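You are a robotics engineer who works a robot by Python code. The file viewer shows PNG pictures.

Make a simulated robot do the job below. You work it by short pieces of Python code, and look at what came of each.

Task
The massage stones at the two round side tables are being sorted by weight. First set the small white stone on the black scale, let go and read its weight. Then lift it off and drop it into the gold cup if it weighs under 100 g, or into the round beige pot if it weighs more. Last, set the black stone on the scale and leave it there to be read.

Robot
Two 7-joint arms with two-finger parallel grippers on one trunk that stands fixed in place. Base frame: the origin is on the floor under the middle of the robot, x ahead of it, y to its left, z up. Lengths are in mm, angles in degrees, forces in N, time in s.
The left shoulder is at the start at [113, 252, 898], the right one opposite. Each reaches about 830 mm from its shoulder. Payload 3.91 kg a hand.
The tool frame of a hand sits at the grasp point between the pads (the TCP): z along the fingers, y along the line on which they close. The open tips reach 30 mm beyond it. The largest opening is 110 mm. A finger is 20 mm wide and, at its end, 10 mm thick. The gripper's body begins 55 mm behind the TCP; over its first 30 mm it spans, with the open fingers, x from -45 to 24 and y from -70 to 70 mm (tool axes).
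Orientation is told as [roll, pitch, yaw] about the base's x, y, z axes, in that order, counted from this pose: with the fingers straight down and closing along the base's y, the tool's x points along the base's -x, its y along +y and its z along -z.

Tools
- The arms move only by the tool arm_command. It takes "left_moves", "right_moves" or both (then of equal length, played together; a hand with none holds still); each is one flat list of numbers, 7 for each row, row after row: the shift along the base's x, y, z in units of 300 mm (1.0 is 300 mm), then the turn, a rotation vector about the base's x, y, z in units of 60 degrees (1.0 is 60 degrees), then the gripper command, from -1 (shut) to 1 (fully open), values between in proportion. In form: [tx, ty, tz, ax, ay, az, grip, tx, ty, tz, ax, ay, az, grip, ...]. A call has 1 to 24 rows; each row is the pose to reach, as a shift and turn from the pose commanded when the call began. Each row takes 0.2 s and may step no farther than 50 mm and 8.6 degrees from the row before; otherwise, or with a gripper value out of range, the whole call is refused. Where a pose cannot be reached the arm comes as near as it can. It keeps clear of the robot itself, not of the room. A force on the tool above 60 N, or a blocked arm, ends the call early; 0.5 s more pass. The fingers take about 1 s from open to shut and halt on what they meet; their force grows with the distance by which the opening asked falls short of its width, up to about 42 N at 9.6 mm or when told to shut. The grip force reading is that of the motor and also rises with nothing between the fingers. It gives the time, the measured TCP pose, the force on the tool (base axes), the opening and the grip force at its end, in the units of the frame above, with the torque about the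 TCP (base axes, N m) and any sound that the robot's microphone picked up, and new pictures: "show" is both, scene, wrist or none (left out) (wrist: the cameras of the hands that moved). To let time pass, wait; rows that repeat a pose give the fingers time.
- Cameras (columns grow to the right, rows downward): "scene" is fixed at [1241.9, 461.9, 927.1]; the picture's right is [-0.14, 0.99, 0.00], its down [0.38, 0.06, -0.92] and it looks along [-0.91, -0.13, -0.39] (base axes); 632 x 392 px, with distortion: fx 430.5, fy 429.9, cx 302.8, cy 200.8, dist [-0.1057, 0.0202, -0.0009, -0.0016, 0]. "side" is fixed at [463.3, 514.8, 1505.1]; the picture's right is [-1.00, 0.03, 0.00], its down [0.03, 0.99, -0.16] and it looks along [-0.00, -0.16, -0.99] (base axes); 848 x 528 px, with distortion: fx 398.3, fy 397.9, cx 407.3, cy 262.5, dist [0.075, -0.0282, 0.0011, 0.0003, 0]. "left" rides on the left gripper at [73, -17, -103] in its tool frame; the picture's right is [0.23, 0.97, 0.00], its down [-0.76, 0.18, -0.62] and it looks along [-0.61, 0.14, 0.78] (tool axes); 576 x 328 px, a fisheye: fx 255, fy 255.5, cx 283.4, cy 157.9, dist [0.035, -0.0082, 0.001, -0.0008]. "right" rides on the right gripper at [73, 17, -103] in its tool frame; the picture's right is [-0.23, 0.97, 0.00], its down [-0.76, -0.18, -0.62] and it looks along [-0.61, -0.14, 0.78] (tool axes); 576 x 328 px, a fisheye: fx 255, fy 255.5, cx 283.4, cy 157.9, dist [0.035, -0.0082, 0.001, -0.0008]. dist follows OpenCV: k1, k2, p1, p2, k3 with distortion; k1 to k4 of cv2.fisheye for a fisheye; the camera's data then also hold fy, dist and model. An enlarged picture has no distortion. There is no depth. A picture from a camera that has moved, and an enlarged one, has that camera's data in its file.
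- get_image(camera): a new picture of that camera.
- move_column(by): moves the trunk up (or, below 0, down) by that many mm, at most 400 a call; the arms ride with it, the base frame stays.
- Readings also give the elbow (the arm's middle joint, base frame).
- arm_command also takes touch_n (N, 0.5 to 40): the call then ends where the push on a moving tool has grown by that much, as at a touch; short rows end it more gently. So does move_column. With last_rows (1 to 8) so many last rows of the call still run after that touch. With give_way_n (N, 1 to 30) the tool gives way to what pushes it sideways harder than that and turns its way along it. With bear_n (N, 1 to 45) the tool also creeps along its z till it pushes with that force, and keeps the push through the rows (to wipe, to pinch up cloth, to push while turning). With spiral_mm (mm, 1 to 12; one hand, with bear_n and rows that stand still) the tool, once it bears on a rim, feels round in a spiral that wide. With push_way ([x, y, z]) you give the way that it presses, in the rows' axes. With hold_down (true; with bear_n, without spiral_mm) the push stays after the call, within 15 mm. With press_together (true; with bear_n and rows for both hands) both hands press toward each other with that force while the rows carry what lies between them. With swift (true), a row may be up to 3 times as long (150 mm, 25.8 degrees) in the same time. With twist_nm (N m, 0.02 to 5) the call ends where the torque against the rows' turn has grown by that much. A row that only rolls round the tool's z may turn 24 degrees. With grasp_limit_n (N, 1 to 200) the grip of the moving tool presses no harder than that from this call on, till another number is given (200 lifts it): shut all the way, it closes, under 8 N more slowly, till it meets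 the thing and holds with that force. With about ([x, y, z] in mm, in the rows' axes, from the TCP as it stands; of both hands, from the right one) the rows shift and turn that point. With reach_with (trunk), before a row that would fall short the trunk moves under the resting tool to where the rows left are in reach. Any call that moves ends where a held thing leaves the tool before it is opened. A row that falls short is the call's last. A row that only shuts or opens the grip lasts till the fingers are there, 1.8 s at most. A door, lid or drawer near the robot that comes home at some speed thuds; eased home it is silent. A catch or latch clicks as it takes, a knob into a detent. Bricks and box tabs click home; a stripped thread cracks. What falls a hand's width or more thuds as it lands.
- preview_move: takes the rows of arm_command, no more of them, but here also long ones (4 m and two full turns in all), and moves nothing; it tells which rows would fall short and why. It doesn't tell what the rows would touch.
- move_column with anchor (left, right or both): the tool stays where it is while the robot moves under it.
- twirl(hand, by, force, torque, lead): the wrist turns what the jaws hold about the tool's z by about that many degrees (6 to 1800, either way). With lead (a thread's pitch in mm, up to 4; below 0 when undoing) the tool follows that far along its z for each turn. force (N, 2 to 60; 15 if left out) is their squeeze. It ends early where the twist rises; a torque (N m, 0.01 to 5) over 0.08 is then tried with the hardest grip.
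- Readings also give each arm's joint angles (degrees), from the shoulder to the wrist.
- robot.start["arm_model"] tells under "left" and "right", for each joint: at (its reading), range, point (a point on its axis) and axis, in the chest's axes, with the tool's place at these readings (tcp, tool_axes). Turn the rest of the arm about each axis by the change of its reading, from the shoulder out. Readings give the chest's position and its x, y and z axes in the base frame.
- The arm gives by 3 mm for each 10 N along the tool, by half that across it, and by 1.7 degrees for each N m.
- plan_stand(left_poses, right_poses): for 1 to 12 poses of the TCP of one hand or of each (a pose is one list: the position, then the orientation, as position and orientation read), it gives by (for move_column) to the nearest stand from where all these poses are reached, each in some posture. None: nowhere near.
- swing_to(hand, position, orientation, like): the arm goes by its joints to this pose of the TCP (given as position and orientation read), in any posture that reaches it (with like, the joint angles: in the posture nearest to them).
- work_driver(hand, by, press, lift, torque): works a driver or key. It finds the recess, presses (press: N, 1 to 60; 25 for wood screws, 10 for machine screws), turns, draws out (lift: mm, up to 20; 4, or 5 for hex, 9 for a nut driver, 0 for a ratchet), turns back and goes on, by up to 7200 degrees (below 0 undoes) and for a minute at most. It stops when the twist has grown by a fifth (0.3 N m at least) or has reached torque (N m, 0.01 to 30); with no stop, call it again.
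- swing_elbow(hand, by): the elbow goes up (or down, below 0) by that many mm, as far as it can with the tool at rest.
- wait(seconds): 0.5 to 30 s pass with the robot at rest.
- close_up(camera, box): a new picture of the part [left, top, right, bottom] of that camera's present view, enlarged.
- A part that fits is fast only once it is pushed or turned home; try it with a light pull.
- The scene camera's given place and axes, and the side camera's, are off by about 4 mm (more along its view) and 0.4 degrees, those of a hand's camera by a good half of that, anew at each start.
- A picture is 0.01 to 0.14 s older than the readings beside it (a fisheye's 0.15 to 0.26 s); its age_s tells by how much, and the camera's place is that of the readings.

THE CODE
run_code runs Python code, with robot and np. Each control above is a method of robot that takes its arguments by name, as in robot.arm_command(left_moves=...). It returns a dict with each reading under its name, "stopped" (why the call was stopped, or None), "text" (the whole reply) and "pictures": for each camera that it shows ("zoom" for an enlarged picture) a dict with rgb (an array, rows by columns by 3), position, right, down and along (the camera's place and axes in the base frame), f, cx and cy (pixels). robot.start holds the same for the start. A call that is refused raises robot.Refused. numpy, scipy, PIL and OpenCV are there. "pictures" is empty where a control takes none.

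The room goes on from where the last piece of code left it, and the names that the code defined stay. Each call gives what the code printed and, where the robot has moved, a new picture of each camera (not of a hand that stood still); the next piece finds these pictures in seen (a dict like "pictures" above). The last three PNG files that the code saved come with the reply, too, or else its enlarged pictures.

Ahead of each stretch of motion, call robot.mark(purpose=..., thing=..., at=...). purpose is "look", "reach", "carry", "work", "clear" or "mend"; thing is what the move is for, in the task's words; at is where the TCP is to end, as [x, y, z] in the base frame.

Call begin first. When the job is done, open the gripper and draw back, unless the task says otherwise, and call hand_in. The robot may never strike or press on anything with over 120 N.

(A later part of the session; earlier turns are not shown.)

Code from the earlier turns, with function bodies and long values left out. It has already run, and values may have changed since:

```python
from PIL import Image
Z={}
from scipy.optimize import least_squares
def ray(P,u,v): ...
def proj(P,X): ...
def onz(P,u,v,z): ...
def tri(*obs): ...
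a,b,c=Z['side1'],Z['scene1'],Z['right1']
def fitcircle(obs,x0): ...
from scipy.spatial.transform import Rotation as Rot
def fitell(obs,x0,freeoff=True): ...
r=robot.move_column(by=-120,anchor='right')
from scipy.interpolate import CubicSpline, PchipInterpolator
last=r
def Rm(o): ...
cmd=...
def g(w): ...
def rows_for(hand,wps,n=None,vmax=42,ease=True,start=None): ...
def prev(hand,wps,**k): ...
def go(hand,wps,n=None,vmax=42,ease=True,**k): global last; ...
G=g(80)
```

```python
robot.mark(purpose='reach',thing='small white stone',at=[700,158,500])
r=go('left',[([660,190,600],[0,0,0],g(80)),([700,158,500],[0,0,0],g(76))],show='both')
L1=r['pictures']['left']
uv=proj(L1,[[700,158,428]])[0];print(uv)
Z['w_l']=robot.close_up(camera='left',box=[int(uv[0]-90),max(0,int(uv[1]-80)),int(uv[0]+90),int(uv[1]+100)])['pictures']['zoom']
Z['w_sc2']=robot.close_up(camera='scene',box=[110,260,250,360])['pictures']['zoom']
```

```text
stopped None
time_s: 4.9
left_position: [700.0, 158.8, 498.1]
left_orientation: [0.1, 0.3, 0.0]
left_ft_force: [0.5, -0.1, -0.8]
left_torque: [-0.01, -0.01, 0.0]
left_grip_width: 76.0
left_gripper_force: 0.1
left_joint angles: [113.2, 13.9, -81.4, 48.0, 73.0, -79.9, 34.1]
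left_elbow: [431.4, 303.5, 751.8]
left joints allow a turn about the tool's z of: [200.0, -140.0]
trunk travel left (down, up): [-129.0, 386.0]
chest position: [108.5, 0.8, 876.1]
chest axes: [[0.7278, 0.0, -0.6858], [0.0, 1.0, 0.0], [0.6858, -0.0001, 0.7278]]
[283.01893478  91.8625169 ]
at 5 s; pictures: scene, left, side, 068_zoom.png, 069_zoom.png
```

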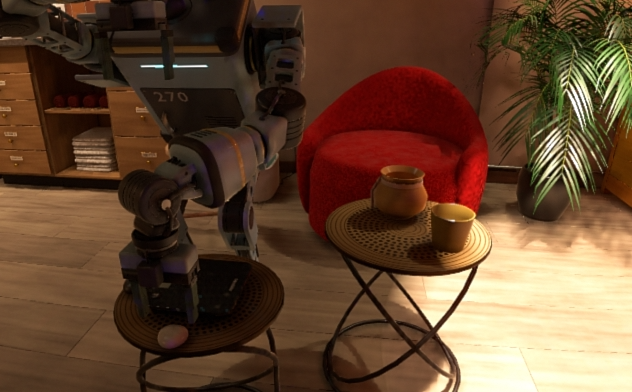

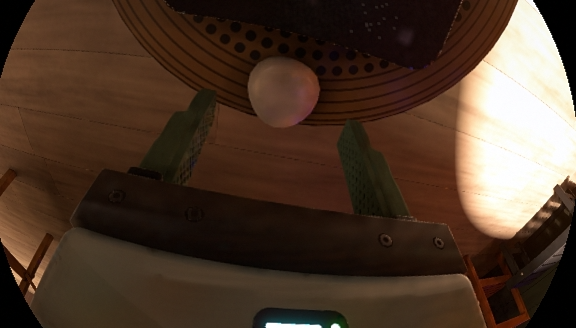

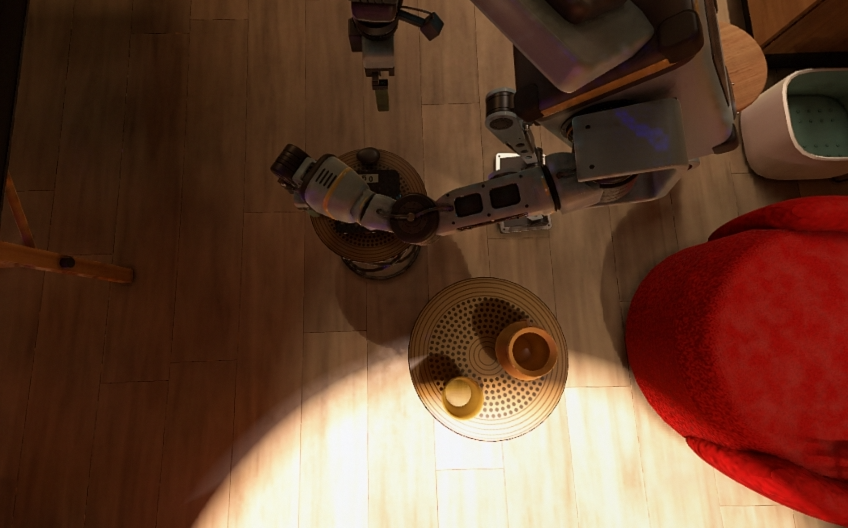

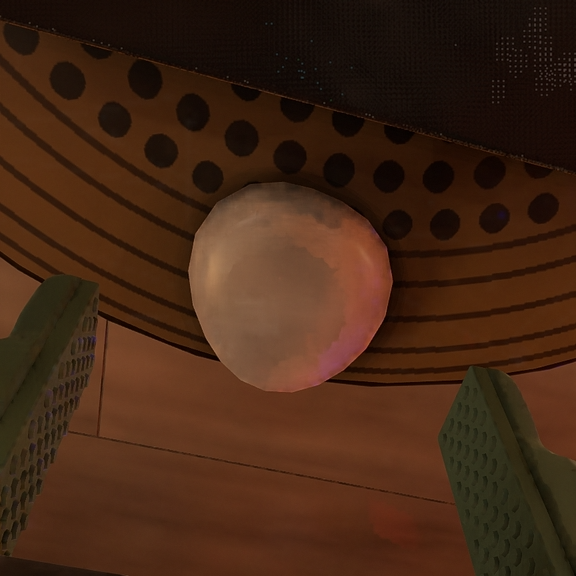

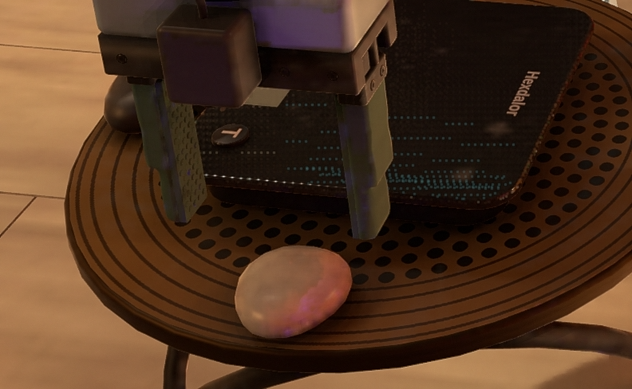

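```python
Z['w_sc3']=robot.close_up(camera='scene',box=[130,300,220,356])['pictures']['zoom']
tcp=np.array(last['left_position'])
def tool(hand,v,r=None):
    r=r or last
    R=Rm(r[hand+'_orientation']).as_matrix()@np.diag([-1,1,-1])
    return np.array(r[hand+'_position'])+np.atleast_2d(v)@R.T
tips=tool('left',[[-10,-38,30],[10,-38,30],[-10,-48,30],[-10,38,30],[-10,48,30],[10,48,30]])
print(proj(Z['w_sc3'],tips).round(0));print(proj(Z['w_l'],tips).round(0))
wl=[(189,275),(196,230),(222,196),(260,182),(300,186),(350,208),(381,238),(393,280),(383,320),(355,360),(320,384),(280,392),(240,380),(205,335)]
print('white',fitell([(Z['w_l'],wl),(Z['w_side'],[(218,262),(228,215),(275,155),(330,124),(400,111),(470,126),(517,168),(531,220),(520,310),(480,368),(435,392),(380,398),(320,385),(260,340),(225,298)]),
 (Z['w_scene'],[(167,208),(178,160),(215,120),(270,93),(320,88),(380,97),(420,122),(436,170),(420,212),(380,252),(320,288),(250,300),(205,288),(178,255)])],[700,159,428,27,24,12,0]))
for z in (414,418,422):
    print(z,[onz(Z['w_l'],u,v,z).round(1) for u,v in [(290,157),(339,170),(397,224),(207,176),(444,224)]])
    print(z,[onz(Z['w_scene'],u,v,z).round(1) for u,v in [(298,73),(346,83),(453,165),(181,126),(514,160)]])
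    print(z,[onz(Z['w_right'],u,v,z).round(1) for u,v in [(244,194),(290,184),(361,202),(176,240),(406,182)]])
from PIL import ImageDraw
im=Image.fromarray(Z['w_sc3']['rgb']).resize((1264,778));d=ImageDraw.Draw(im)
for u,v in proj(Z['w_sc3'],tips)*2: d.ellipse([u-3,v-3,u+3,v+3],fill='red')
im.save('o1.png')
```

```text
[[132. 140.]
 [169.  90.]
 [ 95. 136.]
 [418. 168.]
 [456. 171.]
 [485. 120.]]
[[111. 371.]
 [118. 285.]
 [ 64. 362.]
 [442. 437.]
 [482. 445.]
 [519. 372.]]
white (array([ 7.006e+02,  1.588e+02,  4.315e+02,  2.770e+01,  2.590e+01,
        1.230e+01,  1.460e+01,  1.200e+00,  1.100e+00, -1.000e-01,
        2.200e+00, -5.100e+00,  1.100e+00, -5.000e-01,  6.000e-01,
       -2.000e-01]), np.float64(0.68))
414 [array([671.7, 151.9, 414. ]), array([671.9, 164.7, 414. ]), array([681.4, 183.3, 414. ]), array([680.9, 132.4, 414. ]), array([678.6, 195.4, 414. ])]
414 [array([647.4, 131.7, 414. ]), array([649. , 143.4, 414. ]), array([670.7, 176.3, 414. ]), array([667.2, 114.4, 414. ]), array([667.4, 188.4, 414. ])]
414 [array([671.3, 151.7, 414. ]), array([671.3, 163.8, 414. ]), array([680.6, 181.8, 414. ]), array([680. , 132.8, 414. ]), array([677.7, 193.7, 414. ])]
418 [array([670.7, 151.6, 418. ]), array([670.9, 164.1, 418. ]), array([680.3, 182.4, 418. ]), array([679.8, 132.5, 418. ]), array([677.5, 194.3, 418. ])]
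418 [array([652. , 134.3, 418. ]), array([653.6, 145.9, 418. ]), array([675.1, 178.5, 418. ]), array([671.7, 117.1, 418. ]), array([671.8, 190.5, 418. ])]
418 [array([669.5, 151.1, 418. ]), array([669.5, 163.1, 418. ]), array([678.7, 181. , 418. ]), array([678.2, 132.4, 418. ]), array([675.8, 192.8, 418. ])]
422 [array([669.8, 151.4, 422. ]), array([669.9, 163.6, 422. ]), array([679.1, 181.5, 422. ]), array([678.6, 132.7, 422. ]), array([676.4, 193.1, 422. ])]
422 [array([656.6, 136.9, 422. ]), array([658.3, 148.3, 422. ]), array([679.6, 180.8, 422. ]), array([676.2, 119.8, 422. ]), array([676.3, 192.6, 422. ])]
422 [array([667.7, 150.6, 422. ]), array([667.7, 162.5, 422. ]), array([676.8, 180.2, 422. ]), array([676.3, 131.9, 422. ]), array([674. , 191.9, 422. ])]
at 5 s; pictures: o1.png
```

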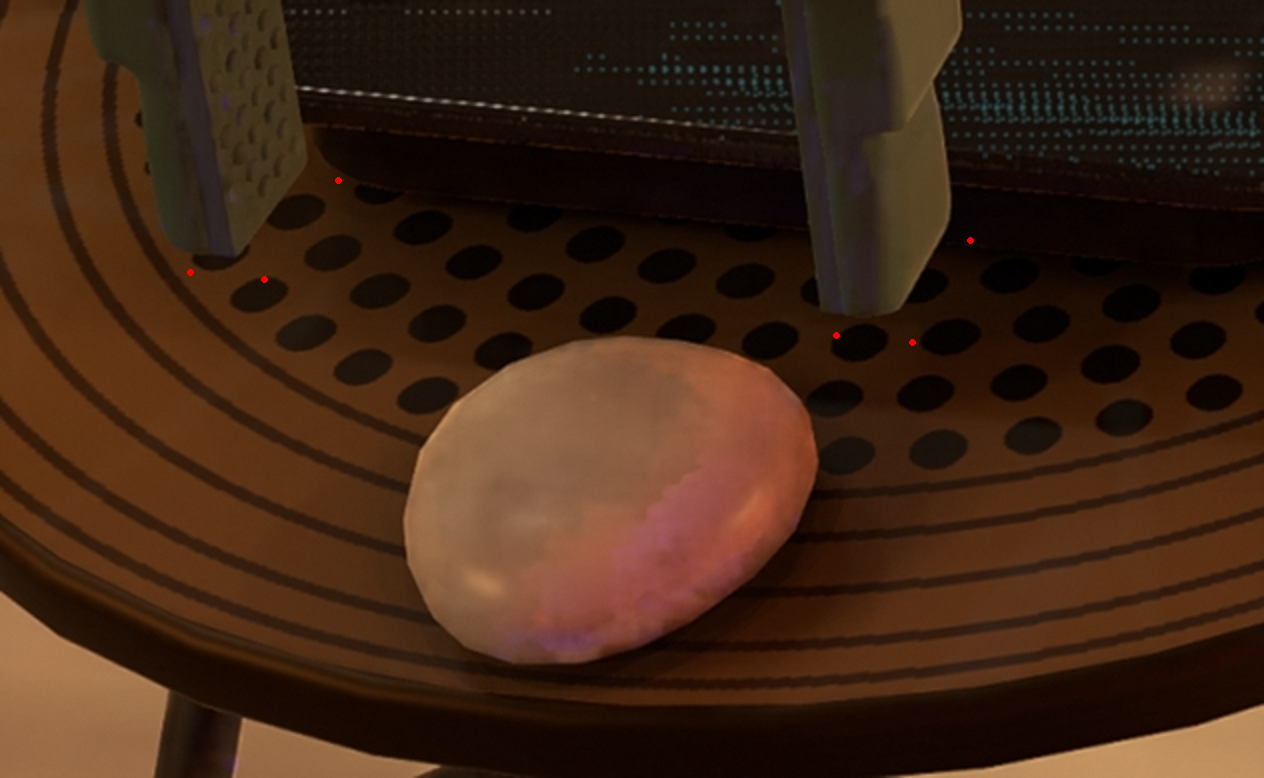

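```python
tips2=tool('left',[[-10,-38,30],[10,-38,30],[-10,38,30],[10,38,30]])
print(proj(Z['w_l'],tips2).round(0))
P=Z['w_sc3']
# actual tip corners in 2x picture
obs=np.array([[236,255],[306,163],[820,313]])/2
pr=proj(P,tips2[:3]);dpx=(obs-pr).mean(0);print(obs-pr)
dist=(tips2[:3].mean(0)-P['position'])@P['along']
offs=-(dpx[0]*P['right']+dpx[1]*P['down'])*dist/P['f'];print(offs)
def cor(P,o):
    Q=dict(P);Q['position']=np.array(P['position'])+o;return Q
sc=cor(P,offs)
print(tri((sc,846/2,455/2),(Z['w_l'],397,224)),tri((sc,938/2,450/2),(Z['w_l'],444,224)),tri((sc,1032/2,436/2),(Z['w_l'],493,218)),tri((sc,427/2,395/2),(Z['w_l'],207,176)),tri((sc,362/2,367/2),(Z['w_l'],161,150)))
bb=cor(b,offs)
print(tri((bb,198,138),(c,168,347)),tri((bb,266,91),(c,190,249)),tri((bb,428,114),(c,377,221)))
print('white',fitell([(Z['w_l'],wl),
 (cor(Z['w_scene'],offs),[(167,208),(178,160),(215,120),(270,93),(320,88),(380,97),(420,122),(436,170),(420,212),(380,252),(320,288),(250,300),(205,288),(178,255)])],[700,159,428,27,24,12,0]))
print([onz(Z['w_l'],u,v,429).round(1) for u,v in wl])
```

```text
[[111. 371.]
 [118. 285.]
 [442. 437.]
 [476. 363.]]
[[-14.22490706 -12.46444355]
 [-16.02628933  -8.84541076]
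 [ -8.00616125 -11.11366211]]
[ 0.59194112  3.36833238 -2.53914262]
(array([679.6, 183.1, 418.6]), [0.9, 0.9]) (array([676.9, 194.9, 418.6]), [0.9, 0.9]) (array([672.6, 206.5, 418.7]), [0.8, 0.8]) (array([679.9, 129.5, 423.1]), [3.6, 3.6]) (array([676.3, 118.2, 423.3]), [3.3, 3.3])
(array([592.5,  81.8, 447.8]), [1.4, 1.4]) (array([532.4, 106.1, 449.7]), [0.3, 0.3]) (array([543.6, 228.6, 448.6]), [1.3, 1.3])
white (array([ 7.014e+02,  1.600e+02,  4.303e+02,  2.810e+01,  2.590e+01,
        1.140e+01,  2.060e+01,  1.400e+00,  2.100e+00, -2.000e-01,
       -1.400e+00, -2.100e+00,  2.000e-01]), np.float64(0.67))
[array([701.5, 132.4, 429. ]), array([689.7, 132.4, 429. ]), array([680.2, 137.2, 429. ]), array([675.1, 145.4, 429. ]), array([673.8, 154.7, 429. ]), array([676. , 167.7, 429. ]), array([681.2, 177.1, 429. ]), array([690.9, 183.5, 429. ]), array([702.1, 184.4, 429. ]), array([715.3, 180.6, 429. ]), array([724.9, 173.1, 429. ]), array([730.1, 162.6, 429. ]), array([728.8, 150.8, 429. ]), array([717.2, 139. , 429. ])]
at 5 s; pictures: none, as the robot has not moved
```

```python
robot.mark(purpose='reach',thing='small white stone',at=[698,158,452])
r=go('left',[([698.5,158,453.5],[0,0,0],g(68))],n=4)
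if not r['stopped'] and abs(r['left_ft_force'][2])<4:
    r=robot.arm_command(left_moves=[0,0,0,0,0,0,-1],grasp_limit_n=20,show='both');last=r;cmd['left'][2]=-1
    print(r['text'])
robot.close_up(camera='scene',box=[120,280,230,356])
```

```text
stopped None
time_s: 6.5
left_position: [698.4, 159.9, 451.9]
left_orientation: [0.1, -0.1, 0.0]
left_ft_force: [-0.4, 0.1, 0.2]
left_torque: [0.01, 0.02, 0.01]
left_grip_width: 68.5
left_gripper_force: 0.0
left_joint angles: [109.5, 10.5, -81.2, 40.4, 71.2, -74.9, 30.6]
left_elbow: [430.0, 281.7, 734.4]
left joints allow a turn about the tool's z of: [200.0, -140.0]
trunk travel left (down, up): [-129.0, 386.0]
chest position: [108.6, 0.8, 876.0]
chest axes: [[0.7278, 0.0001, -0.6858], [0.0, 1.0, 0.0001], [0.6858, -0.0001, 0.7278]]
time_s: 8.1
left_position: [698.3, 159.6, 453.9]
left_orientation: [0.2, -0.1, 0.0]
left_ft_force: [0.5, -1.0, 0.6]
left_mean force: [0.06, -0.17, 0.01]
left_torque: [0.0, -0.02, -0.02]
left_grip_width: 49.7
left_gripper_force: 20.6
left_joint angles: [109.5, 10.6, -81.2, 40.5, 71.1, -75.0, 30.6]
left_elbow: [428.0, 284.0, 727.9]
right_position: [496.0, 54.3, 861.0]
right_orientation: [0.0, 0.0, 0.0]
right_ft_force: [-0.6, -0.2, 0.8]
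right_mean force: [-0.02, -0.1, 0.11]
right_torque: [-0.01, 0.01, -0.02]
right_grip_width: 109.7
right_gripper_force: 0.0
right_joint angles: [150.8, 2.6, -78.0, 83.5, -73.6, 104.1, -95.3]
right_elbow: [443.5, -237.6, 966.2]
left joints allow a turn about the tool's z of: [200.0, -140.0]
trunk travel left (down, up): [-129.0, 386.0]
chest position: [108.5, 0.9, 876.0]
chest axes: [[0.7278, 0.0, -0.6858], [0.0, 1.0, 0.0], [0.6858, 0.0, 0.7278]]
at 8 s; pictures: scene, left, side, 074_zoom.png
```

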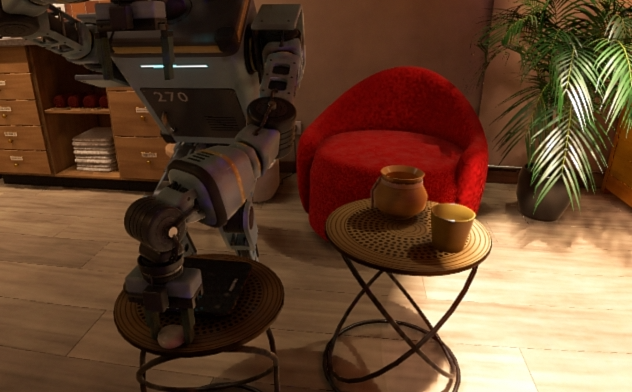

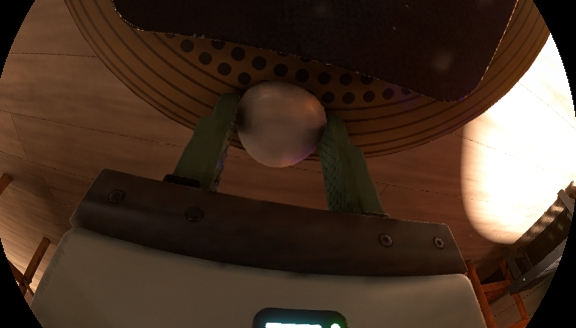

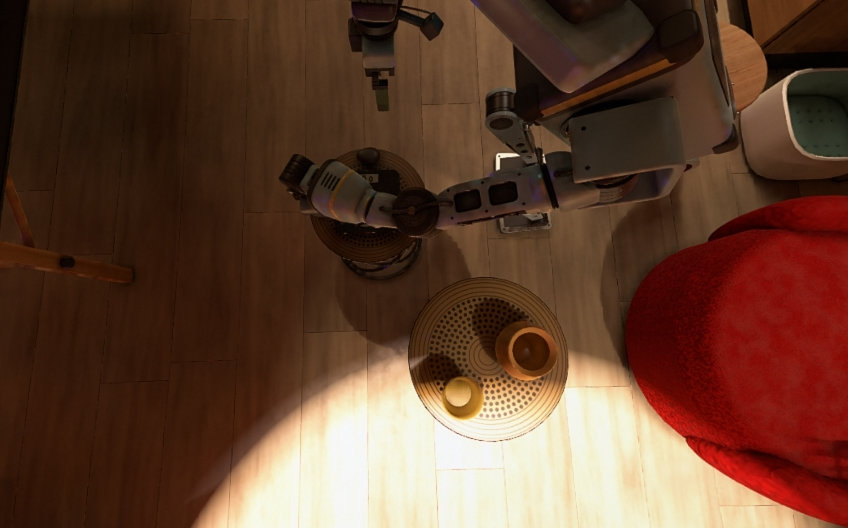

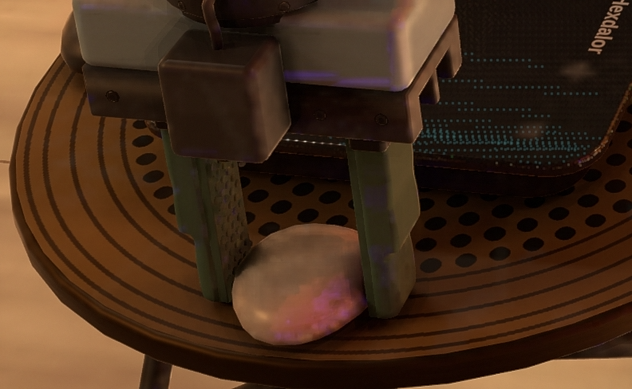

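```python
robot.mark(purpose='carry',thing='small white stone',at=[562,168,484])
r=go('left',[([697,158,495],[0,0,0],-1),([640,162,520],[0,0,0],-1),([572,167,512],[0,0,0],-1),([562,168,494],[0,0,0],-1)],n=9,show='both')
robot.close_up(camera='scene',box=[130,240,270,330])
```

```text
stopped None
time_s: 10.3
left_position: [560.8, 168.4, 493.2]
left_orientation: [0.1, 0.0, 0.1]
left_ft_force: [0.2, 1.0, -1.1]
left_torque: [-0.05, 0.01, 0.0]
left_grip_width: 49.7
left_gripper_force: 20.4
left_joint angles: [107.0, 34.7, -84.1, 94.1, 67.8, -82.5, 59.9]
left_elbow: [385.3, 420.4, 735.6]
left joints allow a turn about the tool's z of: [230.0, -140.0]
trunk travel left (down, up): [-129.0, 386.0]
chest position: [108.4, 0.9, 876.5]
chest axes: [[0.728, 0.0, -0.6855], [0.0, 1.0, 0.0], [0.6855, 0.0, 0.728]]
at 10 s; pictures: scene, left, side, 077_zoom.png
```

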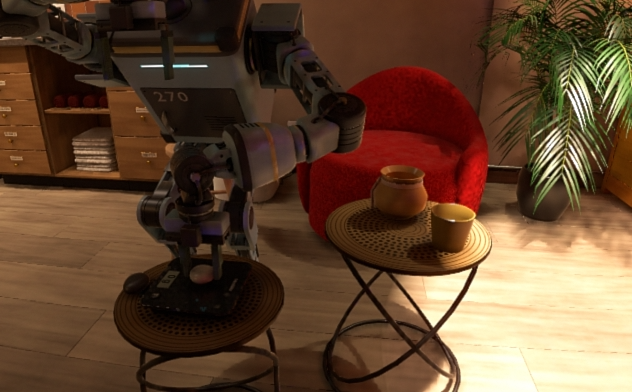

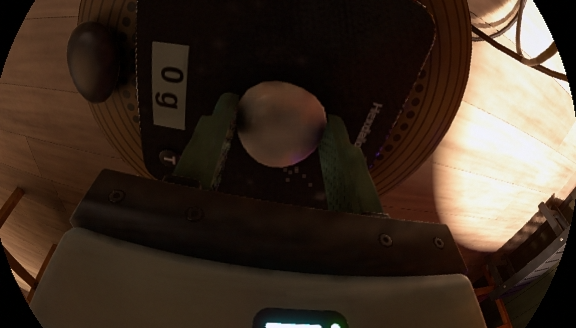

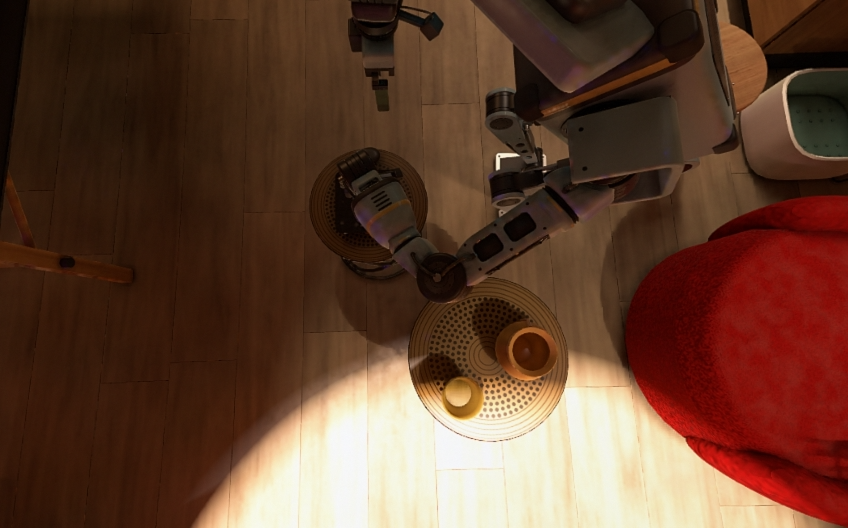

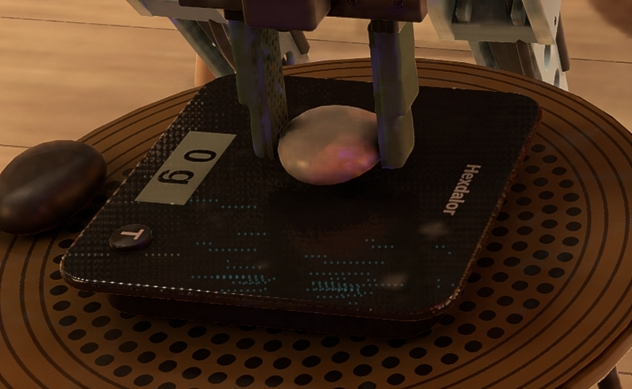

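```python
Z['b_l']=robot.close_up(camera='left',box=[55,0,215,160])['pictures']['zoom']
Z['b_sc']=robot.close_up(camera='scene',box=[115,258,195,308])['pictures']['zoom']
rows=[]
for dz in (-4,-7,-9,-11,-13): rows+=[0,0,dz/300,0,0,0,-1]
r=robot.arm_command(left_moves=rows,touch_n=2,show='both');last=r;print(r['text'])
robot.close_up(camera='scene',box=[130,240,270,330])
```

```text
time_s: 12.1
left_position: [561.4, 170.2, 482.4]
left_orientation: [0.1, 0.0, 0.0]
left_ft_force: [-0.2, -0.3, -0.6]
left_torque: [-0.01, -0.01, -0.01]
left_grip_width: 49.7
left_gripper_force: 20.7
left_joint angles: [107.0, 34.5, -85.8, 93.0, 67.7, -80.6, 59.6]
left_elbow: [383.4, 415.4, 733.9]
right_position: [496.0, 54.3, 860.9]
right_orientation: [0.0, 0.0, 0.0]
right_ft_force: [1.0, -0.3, 0.5]
right_torque: [0.0, -0.02, 0.01]
right_grip_width: 109.7
right_gripper_force: 0.0
right_joint angles: [150.7, 2.6, -78.1, 83.5, -73.6, 104.1, -95.3]
right_elbow: [438.1, -238.4, 968.3]
left joints allow a turn about the tool's z of: [230.0, -150.0]
trunk travel left (down, up): [-128.0, 386.0]
chest position: [108.4, 0.9, 876.3]
chest axes: [[0.728, 0.0, -0.6856], [0.0, 1.0, 0.0], [0.6856, 0.0, 0.728]]
stopped in row 5 (left hand): the force on the tool changed by as much as was asked; the commanded pose now lies on the row's line, as far along as the tool got
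at 12 s; pictures: scene, left, side, 079_zoom.png, 080_zoom.png, 082_zoom.png
```

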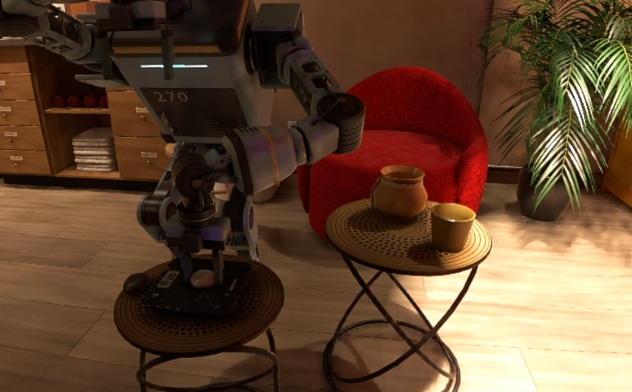

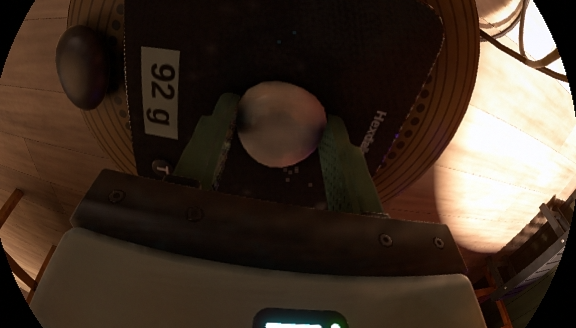

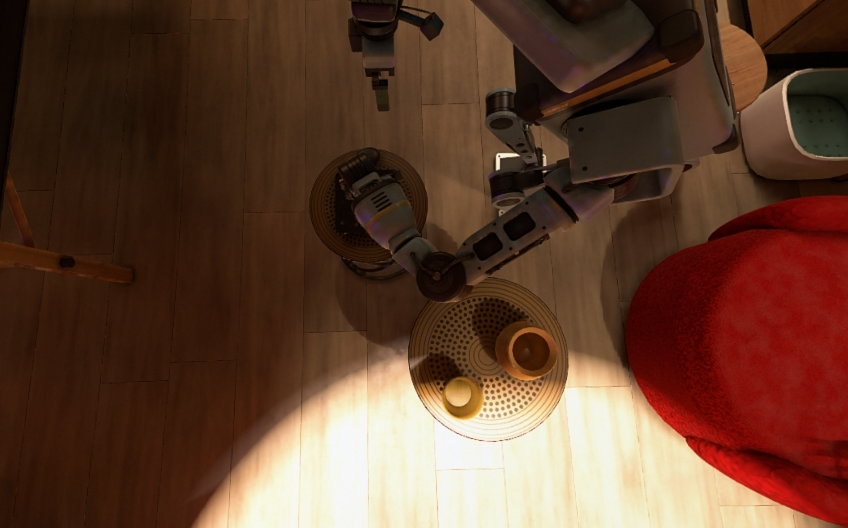

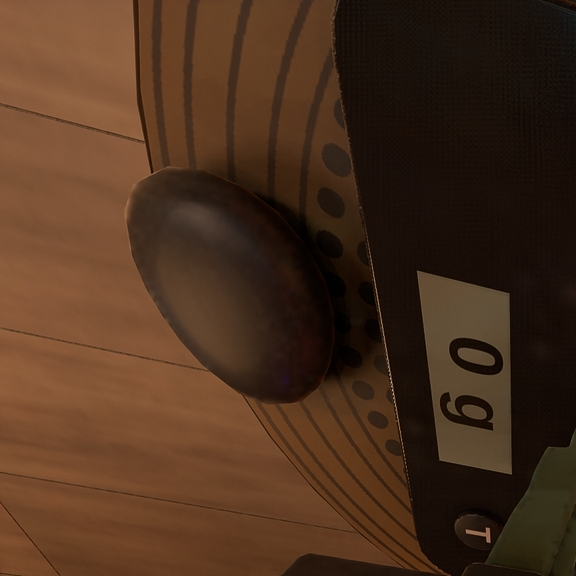

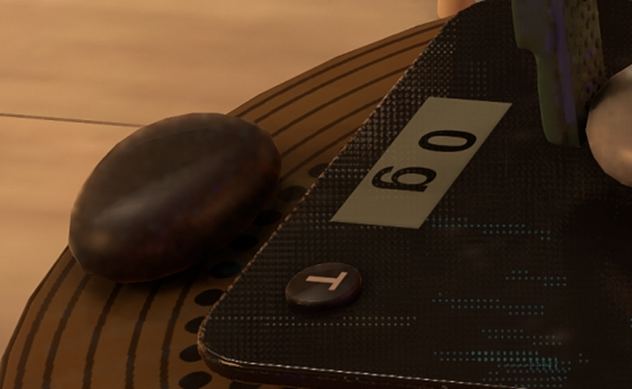

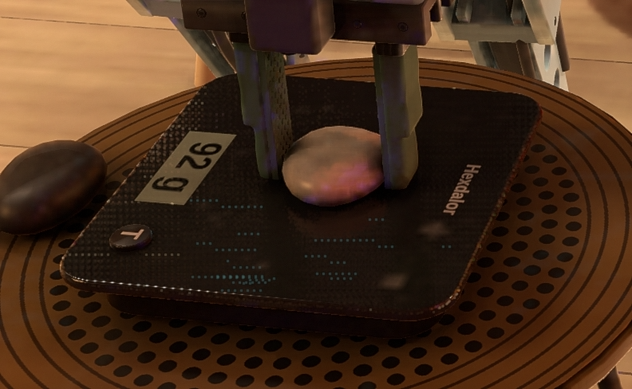

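```python
robot.mark(purpose='clear',thing='small white stone',at=[561,169,482])
r=robot.arm_command(left_moves=[0,0,0,0,0,0,g(82)]);print(r['left_position'],r['left_grip_width'],r['left_ft_force'])
r=robot.wait(seconds=1.5)
z1=robot.close_up(camera='left',box=[120,20,360,190])
r=robot.wait(seconds=1.0);last=r;print(r['text'])
z2=robot.close_up(camera='scene',box=[130,240,270,330])
```

```text
[561.4, 170.3, 482.4] 81.6 [0.6, 0.8, 0.1]
time_s: 15.3
left_position: [561.4, 170.2, 482.4]
left_orientation: [0.1, 0.0, 0.0]
left_ft_force: [-0.1, 0.2, -0.2]
left_mean force: [0.16, 0.31, 0.12]
left_torque: [0.0, -0.06, 0.04]
left_grip_width: 81.6
left_gripper_force: 0.1
left_joint angles: [107.0, 34.5, -85.8, 93.0, 67.7, -80.6, 59.6]
left_elbow: [383.4, 415.4, 733.9]
right_position: [496.0, 54.3, 860.9]
right_orientation: [0.0, 0.0, 0.0]
right_ft_force: [0.2, 0.4, -0.7]
right_mean force: [0.02, -0.04, 0.11]
right_torque: [-0.01, 0.02, 0.01]
right_grip_width: 109.7
right_gripper_force: 0.2
right_joint angles: [150.7, 2.6, -78.1, 83.5, -73.6, 104.1, -95.3]
right_elbow: [438.1, -238.4, 968.3]
trunk travel left (down, up): [-128.0, 386.0]
chest position: [108.5, 0.9, 876.3]
chest axes: [[0.728, 0.0, -0.6856], [0.0, 1.0, 0.0], [0.6856, 0.0, 0.728]]
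at 15 s; pictures: scene, left, side, 086_zoom.png, 088_zoom.png
```

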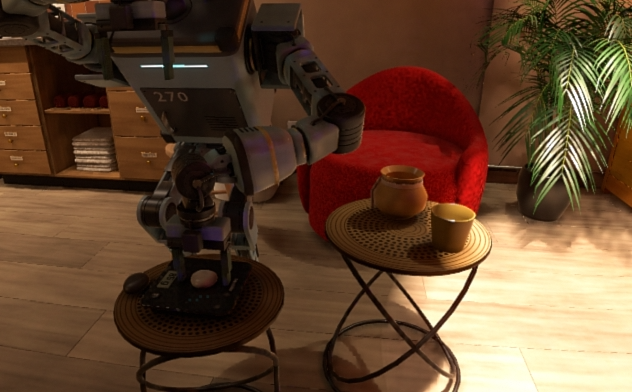

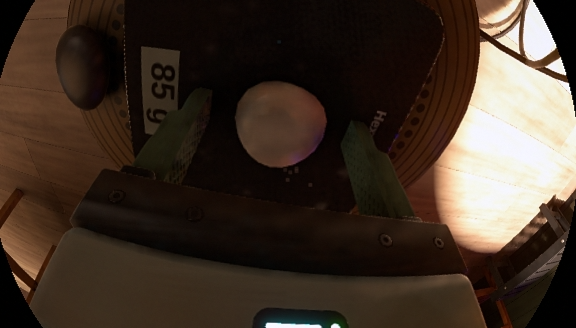

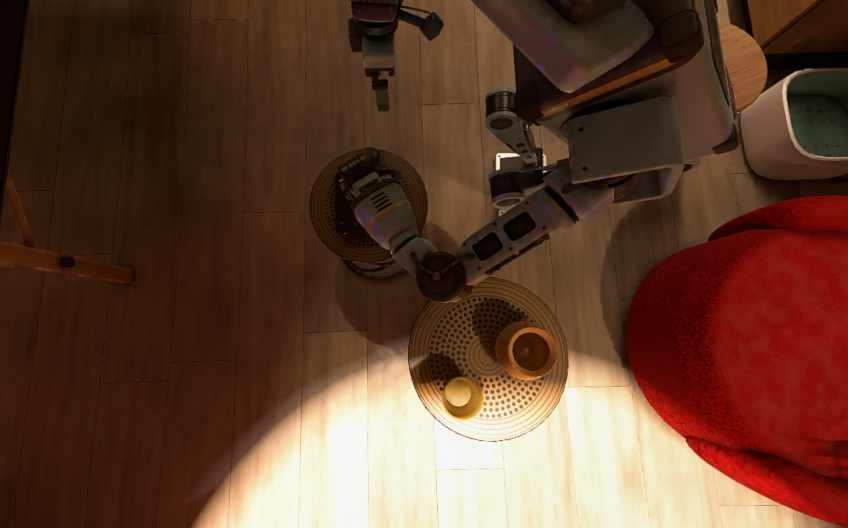

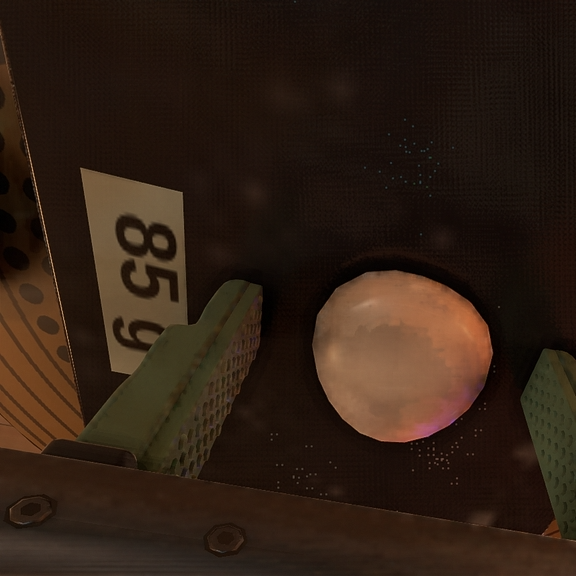

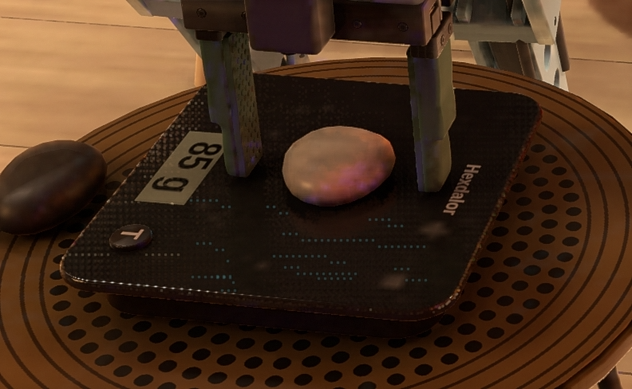

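```python
Z['c_side']=robot.close_up(camera='side',box=[425,370,505,425])['pictures']['zoom']
Z['c_sc']=robot.close_up(camera='scene',box=[405,196,500,258])['pictures']['zoom']
cmd['left']=[np.array([561.8,168.5,482.4]),np.zeros(3),g(82)]
prev('left',[([558,175,530],[0,0,0],-1),([470,380,610],[0,0,0],-1),([355,650,625],[0,0,0],-1),([342,672,600],[0,0,0],-1),([342,672,545],[0,0,0],-1)])
```

```text
19 every row is in reach
at 15 s; pictures: scene, side, 090_zoom.png, 091_zoom.png
```

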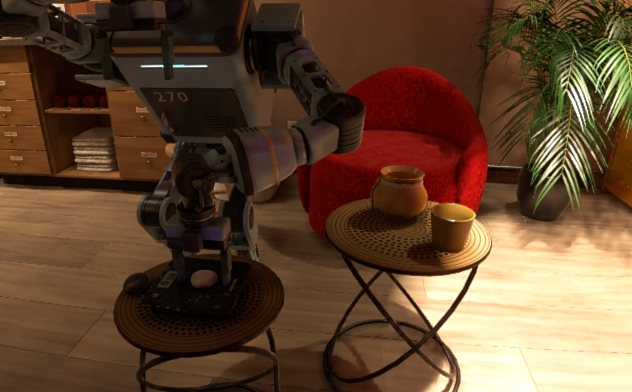

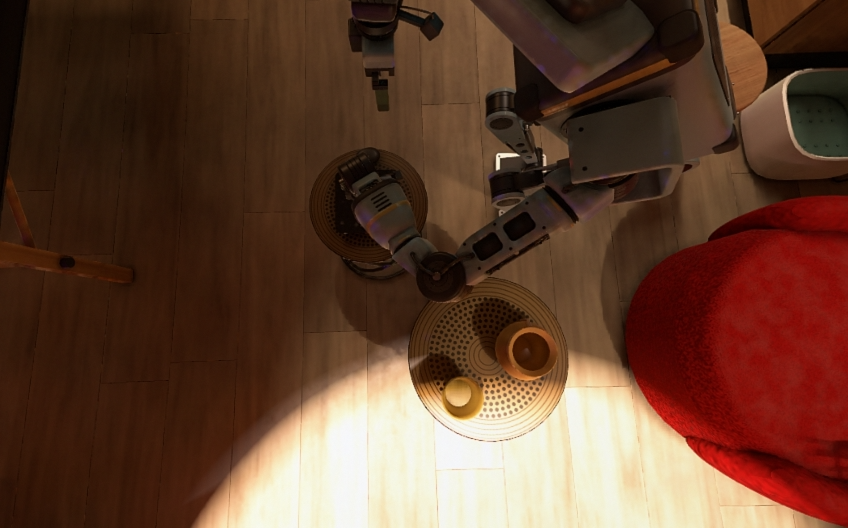

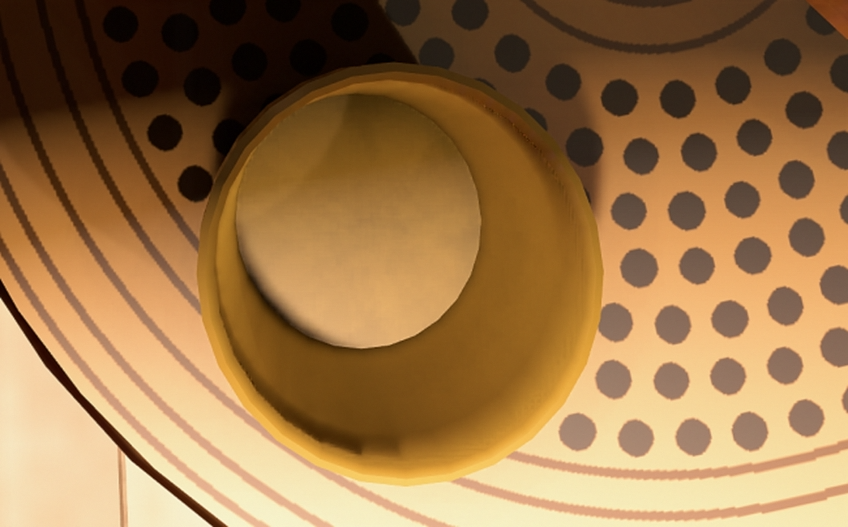

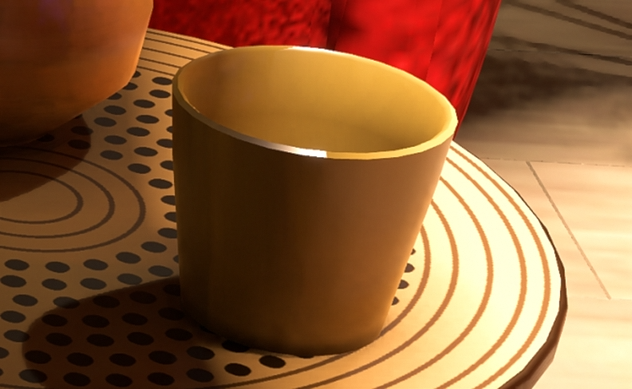

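```python
cs=[(197,275),(215,180),(290,92),(400,62),(510,97),(580,185),(604,275),(585,375),(510,455),(405,485),(290,448),(220,370)]
cc=[(172,85),(185,63),(230,47),(300,46),(380,62),(440,92),(458,120),(445,142),(400,157),(330,159),(250,143),(195,116)]
print(fitcircle([(Z['c_side'],cs),(cor(Z['c_sc'],offs),cc)],[340,670,538,48]))
robot.mark(purpose='reach',thing='small white stone',at=[561,169,482])
r=robot.arm_command(left_moves=[0,0,0,0,0,0,-1],grasp_limit_n=20);print(r['left_grip_width'],r['left_gripper_force'],r['left_position'])
cmd['left'][2]=-1
if 45<r['left_grip_width']<55:
    robot.mark(purpose='carry',thing='small white stone',at=[342,671,592])
    r=go('left',[([558,175,530],[0,0,0],-1),([470,380,610],[0,0,0],-1),([355,645,625],[0,0,0],-1),([342,671,594],[0,0,0],-1)],show='both')
    Z['c_l']=robot.close_up(camera='left',box=[183,10,383,210])['pictures']['zoom']
    Z['c_sc2']=robot.close_up(camera='scene',box=[400,165,520,258])['pictures']['zoom']
```

```text
(array([340.1, 674.5, 534.6,  49.3]), array([-0.3, -0.5, -0.9, -1.3, -1. , -1.5, -0.4,  0.8,  0.4,  0.3,  0.1,
        0.3,  0.4,  0.8,  1.7,  1.1, -0.1, -1.2, -1.1, -0.3,  0.4,  1.3,
        1. ,  0. ]))
49.7 21.2 [561.4, 170.2, 482.4]
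stopped None
time_s: 21.4
left_position: [343.6, 671.2, 595.7]
left_orientation: [0.1, 0.0, 0.0]
left_ft_force: [0.5, -0.6, -0.4]
left_torque: [0.04, 0.0, -0.02]
left_grip_width: 49.3
left_gripper_force: 20.3
left_joint angles: [108.3, 105.7, -86.4, 94.1, 95.3, -69.2, -12.3]
left_elbow: [69.5, 580.1, 890.0]
left joints allow a turn about the tool's z of: [160.0, -180.0]
trunk travel left (down, up): [-128.0, 386.0]
chest position: [107.9, -1.0, 877.4]
chest axes: [[0.7295, 0.0, -0.684], [-0.0001, 1.0, 0.0], [0.684, 0.0, 0.7295]]
at 21 s; pictures: scene, left, side, 096_zoom.png, 097_zoom.png
```

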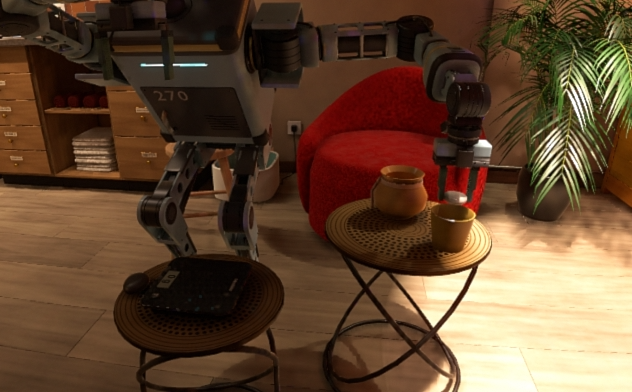

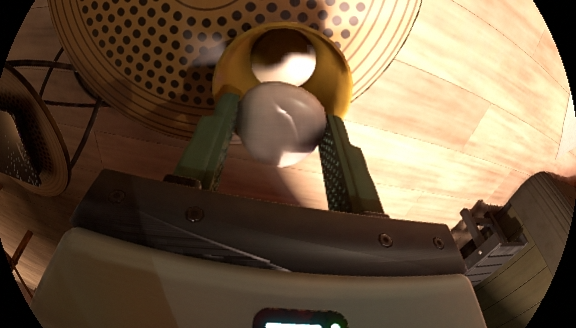

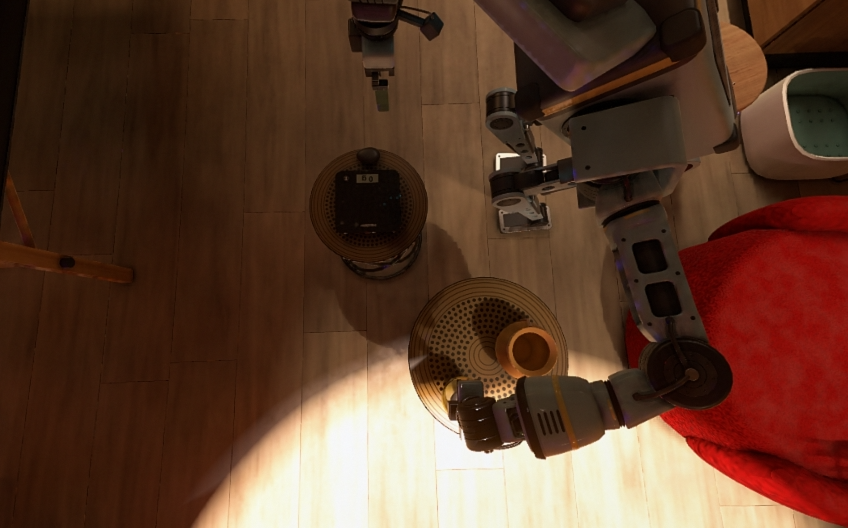

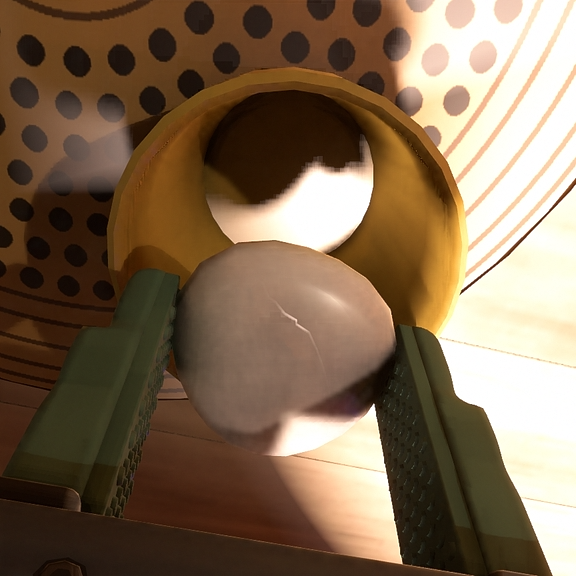

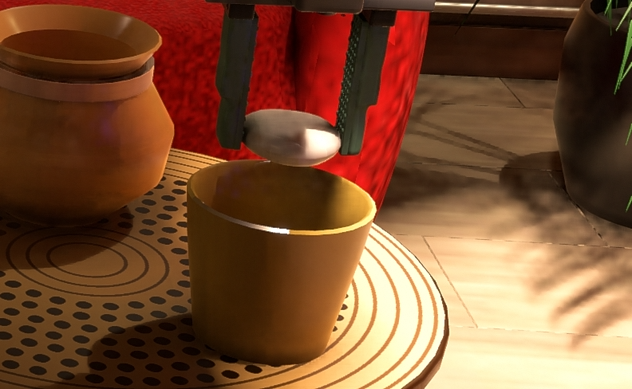

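```python
cl=[(107,245),(115,190),(145,138),(200,92),(260,69),(320,70),(385,98),(440,155),(465,215),(467,260),(458,300)]
cli=[(116,240),(124,192),(155,140),(205,103),(262,81),(320,84),(380,108),(430,160),(455,215),(459,260)]
tp=tool('left',[[-10,-24.7,30],[-10,-34.7,30],[-10,24.7,30],[-10,34.7,30]])
print(proj(Z['c_sc2'],tp).round(0))
P=Z['c_sc2'];obs=np.array([[240,149],[218,147],[339,154],[359,155]]);dpx=(obs-proj(P,tp)).mean(0)
dist=(tp.mean(0)-P['position'])@P['along'];off2=-(dpx[0]*P['right']+dpx[1]*P['down'])*dist/P['f'];print(off2)
print(fitcircle([(Z['c_l'],cl),(cor(Z['c_sc'],off2),cc)],[340,670,538,48]))
for z in (532,535,538):
    f=lambda pts:least_squares(lambda p:[np.hypot(*(onz(Z['c_l'],u,v,z)[:2]-p[:2]))-p[2] for u,v in pts],[340,670,45]).x.round(1)
    print(z,f(cl),f(cli))
```

```text
[[246. 155.]
 [226. 154.]
 [343. 160.]
 [362. 161.]]
[ 0.85934437  2.97501325 -3.03588067]
(array([342.2, 672.5, 535. ,  49.5]), array([ 0.2,  0.4,  0.1,  0.2,  0.8,  0.6, -0.1, -0.8, -0.5, -0.4, -0.4,
       -1.2, -0.6,  0.7,  0.7,  0.2, -0.4, -0.2,  0.4,  0.7,  1. ,  0.1,
       -1.4]))
532 [343.1 672.3  50.2] [343.3 672.2  47.8]
535 [341.8 672.   49.3] [341.9 671.9  47. ]
538 [340.5 671.7  48.4] [340.6 671.6  46.1]
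at 21 s; pictures: none, as the robot has not moved
```

```python
robot.mark(purpose='carry',thing='small white stone',at=[342,672,546])
r=go('left',[([341.3,671.8,545.5],[0,0,0],-1)],n=5)
if not r['stopped'] and np.linalg.norm(r['left_ft_force'])<3 and np.hypot(r['left_position'][0]-342,r['left_position'][1]-672)<2.5:
    robot.mark(purpose='clear',thing='small white stone',at=[342,672,546])
    r=robot.arm_command(left_moves=[0,0,0,0,0,0,g(57)],show='both');last=r;cmd['left'][2]=g(57);print(r['text'])
robot.close_up(camera='left',box=[183,30,383,230])
robot.close_up(camera='scene',box=[400,165,520,258])
```

```text
stopped None
time_s: 22.7
left_position: [339.8, 673.4, 544.6]
left_orientation: [0.1, 0.1, 0.0]
left_ft_force: [-0.2, 0.3, -1.5]
left_torque: [-0.03, 0.0, -0.02]
left_grip_width: 49.3
left_gripper_force: 20.1
left_joint angles: [106.4, 102.8, -92.4, 91.5, 95.6, -61.4, -12.8]
left_elbow: [82.5, 579.9, 881.2]
left joints allow a turn about the tool's z of: [160.0, -180.0]
trunk travel left (down, up): [-128.0, 386.0]
chest position: [108.9, -0.6, 874.4]
chest axes: [[0.7275, -0.0001, -0.6861], [0.0, 1.0, -0.0001], [0.6861, 0.0001, 0.7275]]
at 23 s; pictures: scene, left, side, 100_zoom.png, 101_zoom.png
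```

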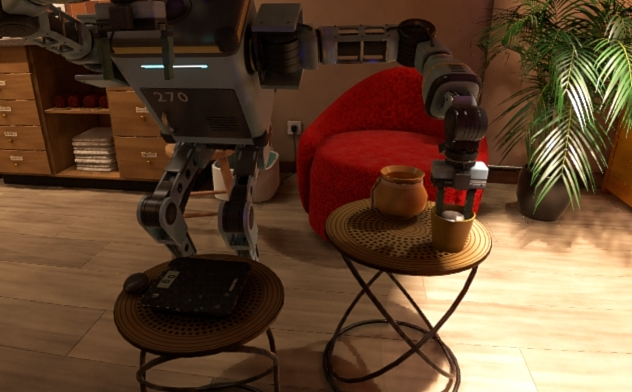

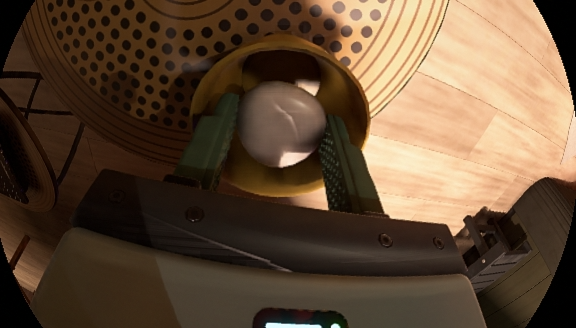

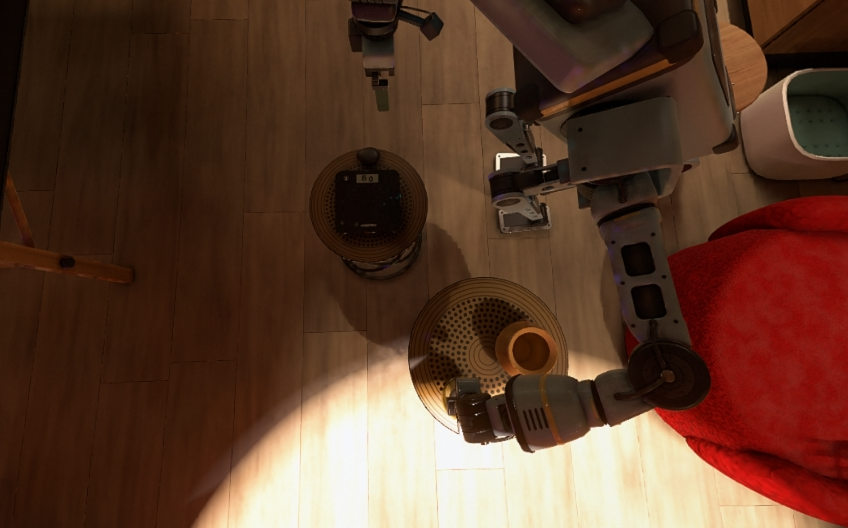

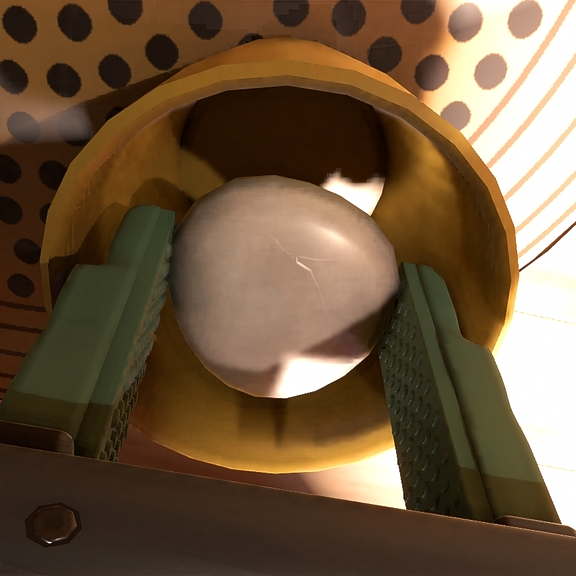

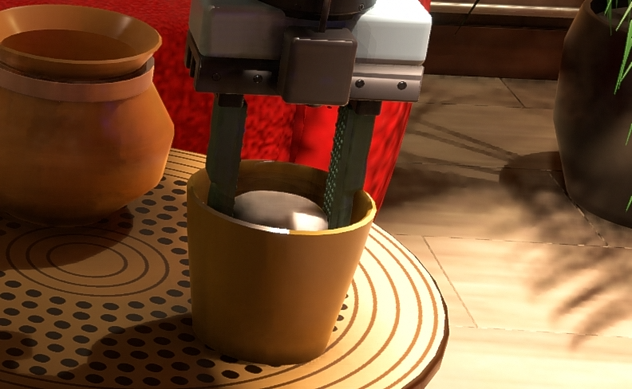

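```python
robot.mark(purpose='clear',thing='small white stone',at=[340,673,545])
r=robot.arm_command(left_moves=[0,0,0,0,0,0,g(56)],show='both');last=r;cmd['left'][2]=g(56);print(r['text'])
robot.close_up(camera='left',box=[183,10,383,210])
bl=[(125,215),(135,183),(165,167),(210,173),(260,198),(305,243),(328,290),(334,340),(322,385),(285,404),(245,395),(200,355),(160,305),(135,255)]
bs=[(69,235),(80,190),(110,152),(150,126),(200,113),(245,120),(273,140),(282,172),(268,205),(225,245),(170,275),(120,283),(85,270)]
print('black',fitell([(Z['b_l'],bl),(cor(Z['b_sc'],offs),bs),
 (Z['b_right'],[(164,265),(178,205),(215,168),(260,159),(310,167),(355,210),(377,280),(376,360),(350,430),(305,459),(255,445),(205,395),(175,330)])],[560,19,430,33,24,14,0]))
print([onz(Z['b_l'],u,v,447).round(1) for u,v in [(333,60),(365,240),(395,410),(415,530)]])
print([onz(Z['b_right'],u,v,447).round(1) for u,v in [(440,0),(490,290),(540,570)]])
```

```text
time_s: 23.3
left_position: [339.9, 673.4, 544.8]
left_orientation: [0.1, 0.1, 0.0]
left_ft_force: [-0.5, 0.3, 0.4]
left_mean force: [-0.22, 0.22, -0.83]
left_torque: [0.0, 0.01, -0.02]
left_grip_width: 55.5
left_gripper_force: 0.1
left_joint angles: [106.4, 102.8, -92.3, 91.5, 95.6, -61.4, -12.8]
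left_elbow: [82.5, 579.9, 881.2]
right_position: [496.0, 54.3, 860.9]
right_orientation: [0.0, 0.0, 0.0]
right_ft_force: [-0.1, -0.1, 0.6]
right_mean force: [-0.1, 0.07, -0.01]
right_torque: [0.0, 0.01, 0.0]
right_grip_width: 109.7
right_gripper_force: 0.0
right_joint angles: [150.8, 2.6, -78.0, 83.5, -73.6, 104.1, -95.3]
right_elbow: [440.7, -237.9, 964.6]
left joints allow a turn about the tool's z of: [160.0, -180.0]
trunk travel left (down, up): [-128.0, 386.0]
chest position: [108.8, -0.7, 874.4]
chest axes: [[0.7276, 0.0, -0.686], [0.0, 1.0, 0.0], [0.686, 0.0, 0.7276]]
black (array([ 5.599e+02,  1.920e+01,  4.298e+02,  3.440e+01,  2.490e+01,
        1.430e+01,  7.000e-01,  1.000e-01,  4.000e-01,  1.000e-01,
       -2.000e+00, -1.500e+00, -9.000e-01,  3.000e-01,  2.000e-01,
        1.000e-01]), np.float64(0.67))
[array([493.8,  68.8, 447. ]), array([529.2,  68.8, 447. ]), array([578.6,  68.7, 447. ]), array([630.1,  68.2, 447. ])]
[array([502.7,  70. , 447. ]), array([562. ,  69.2, 447. ]), array([629. ,  68.7, 447. ])]
at 23 s; pictures: scene, left, side, 104_zoom.png
```

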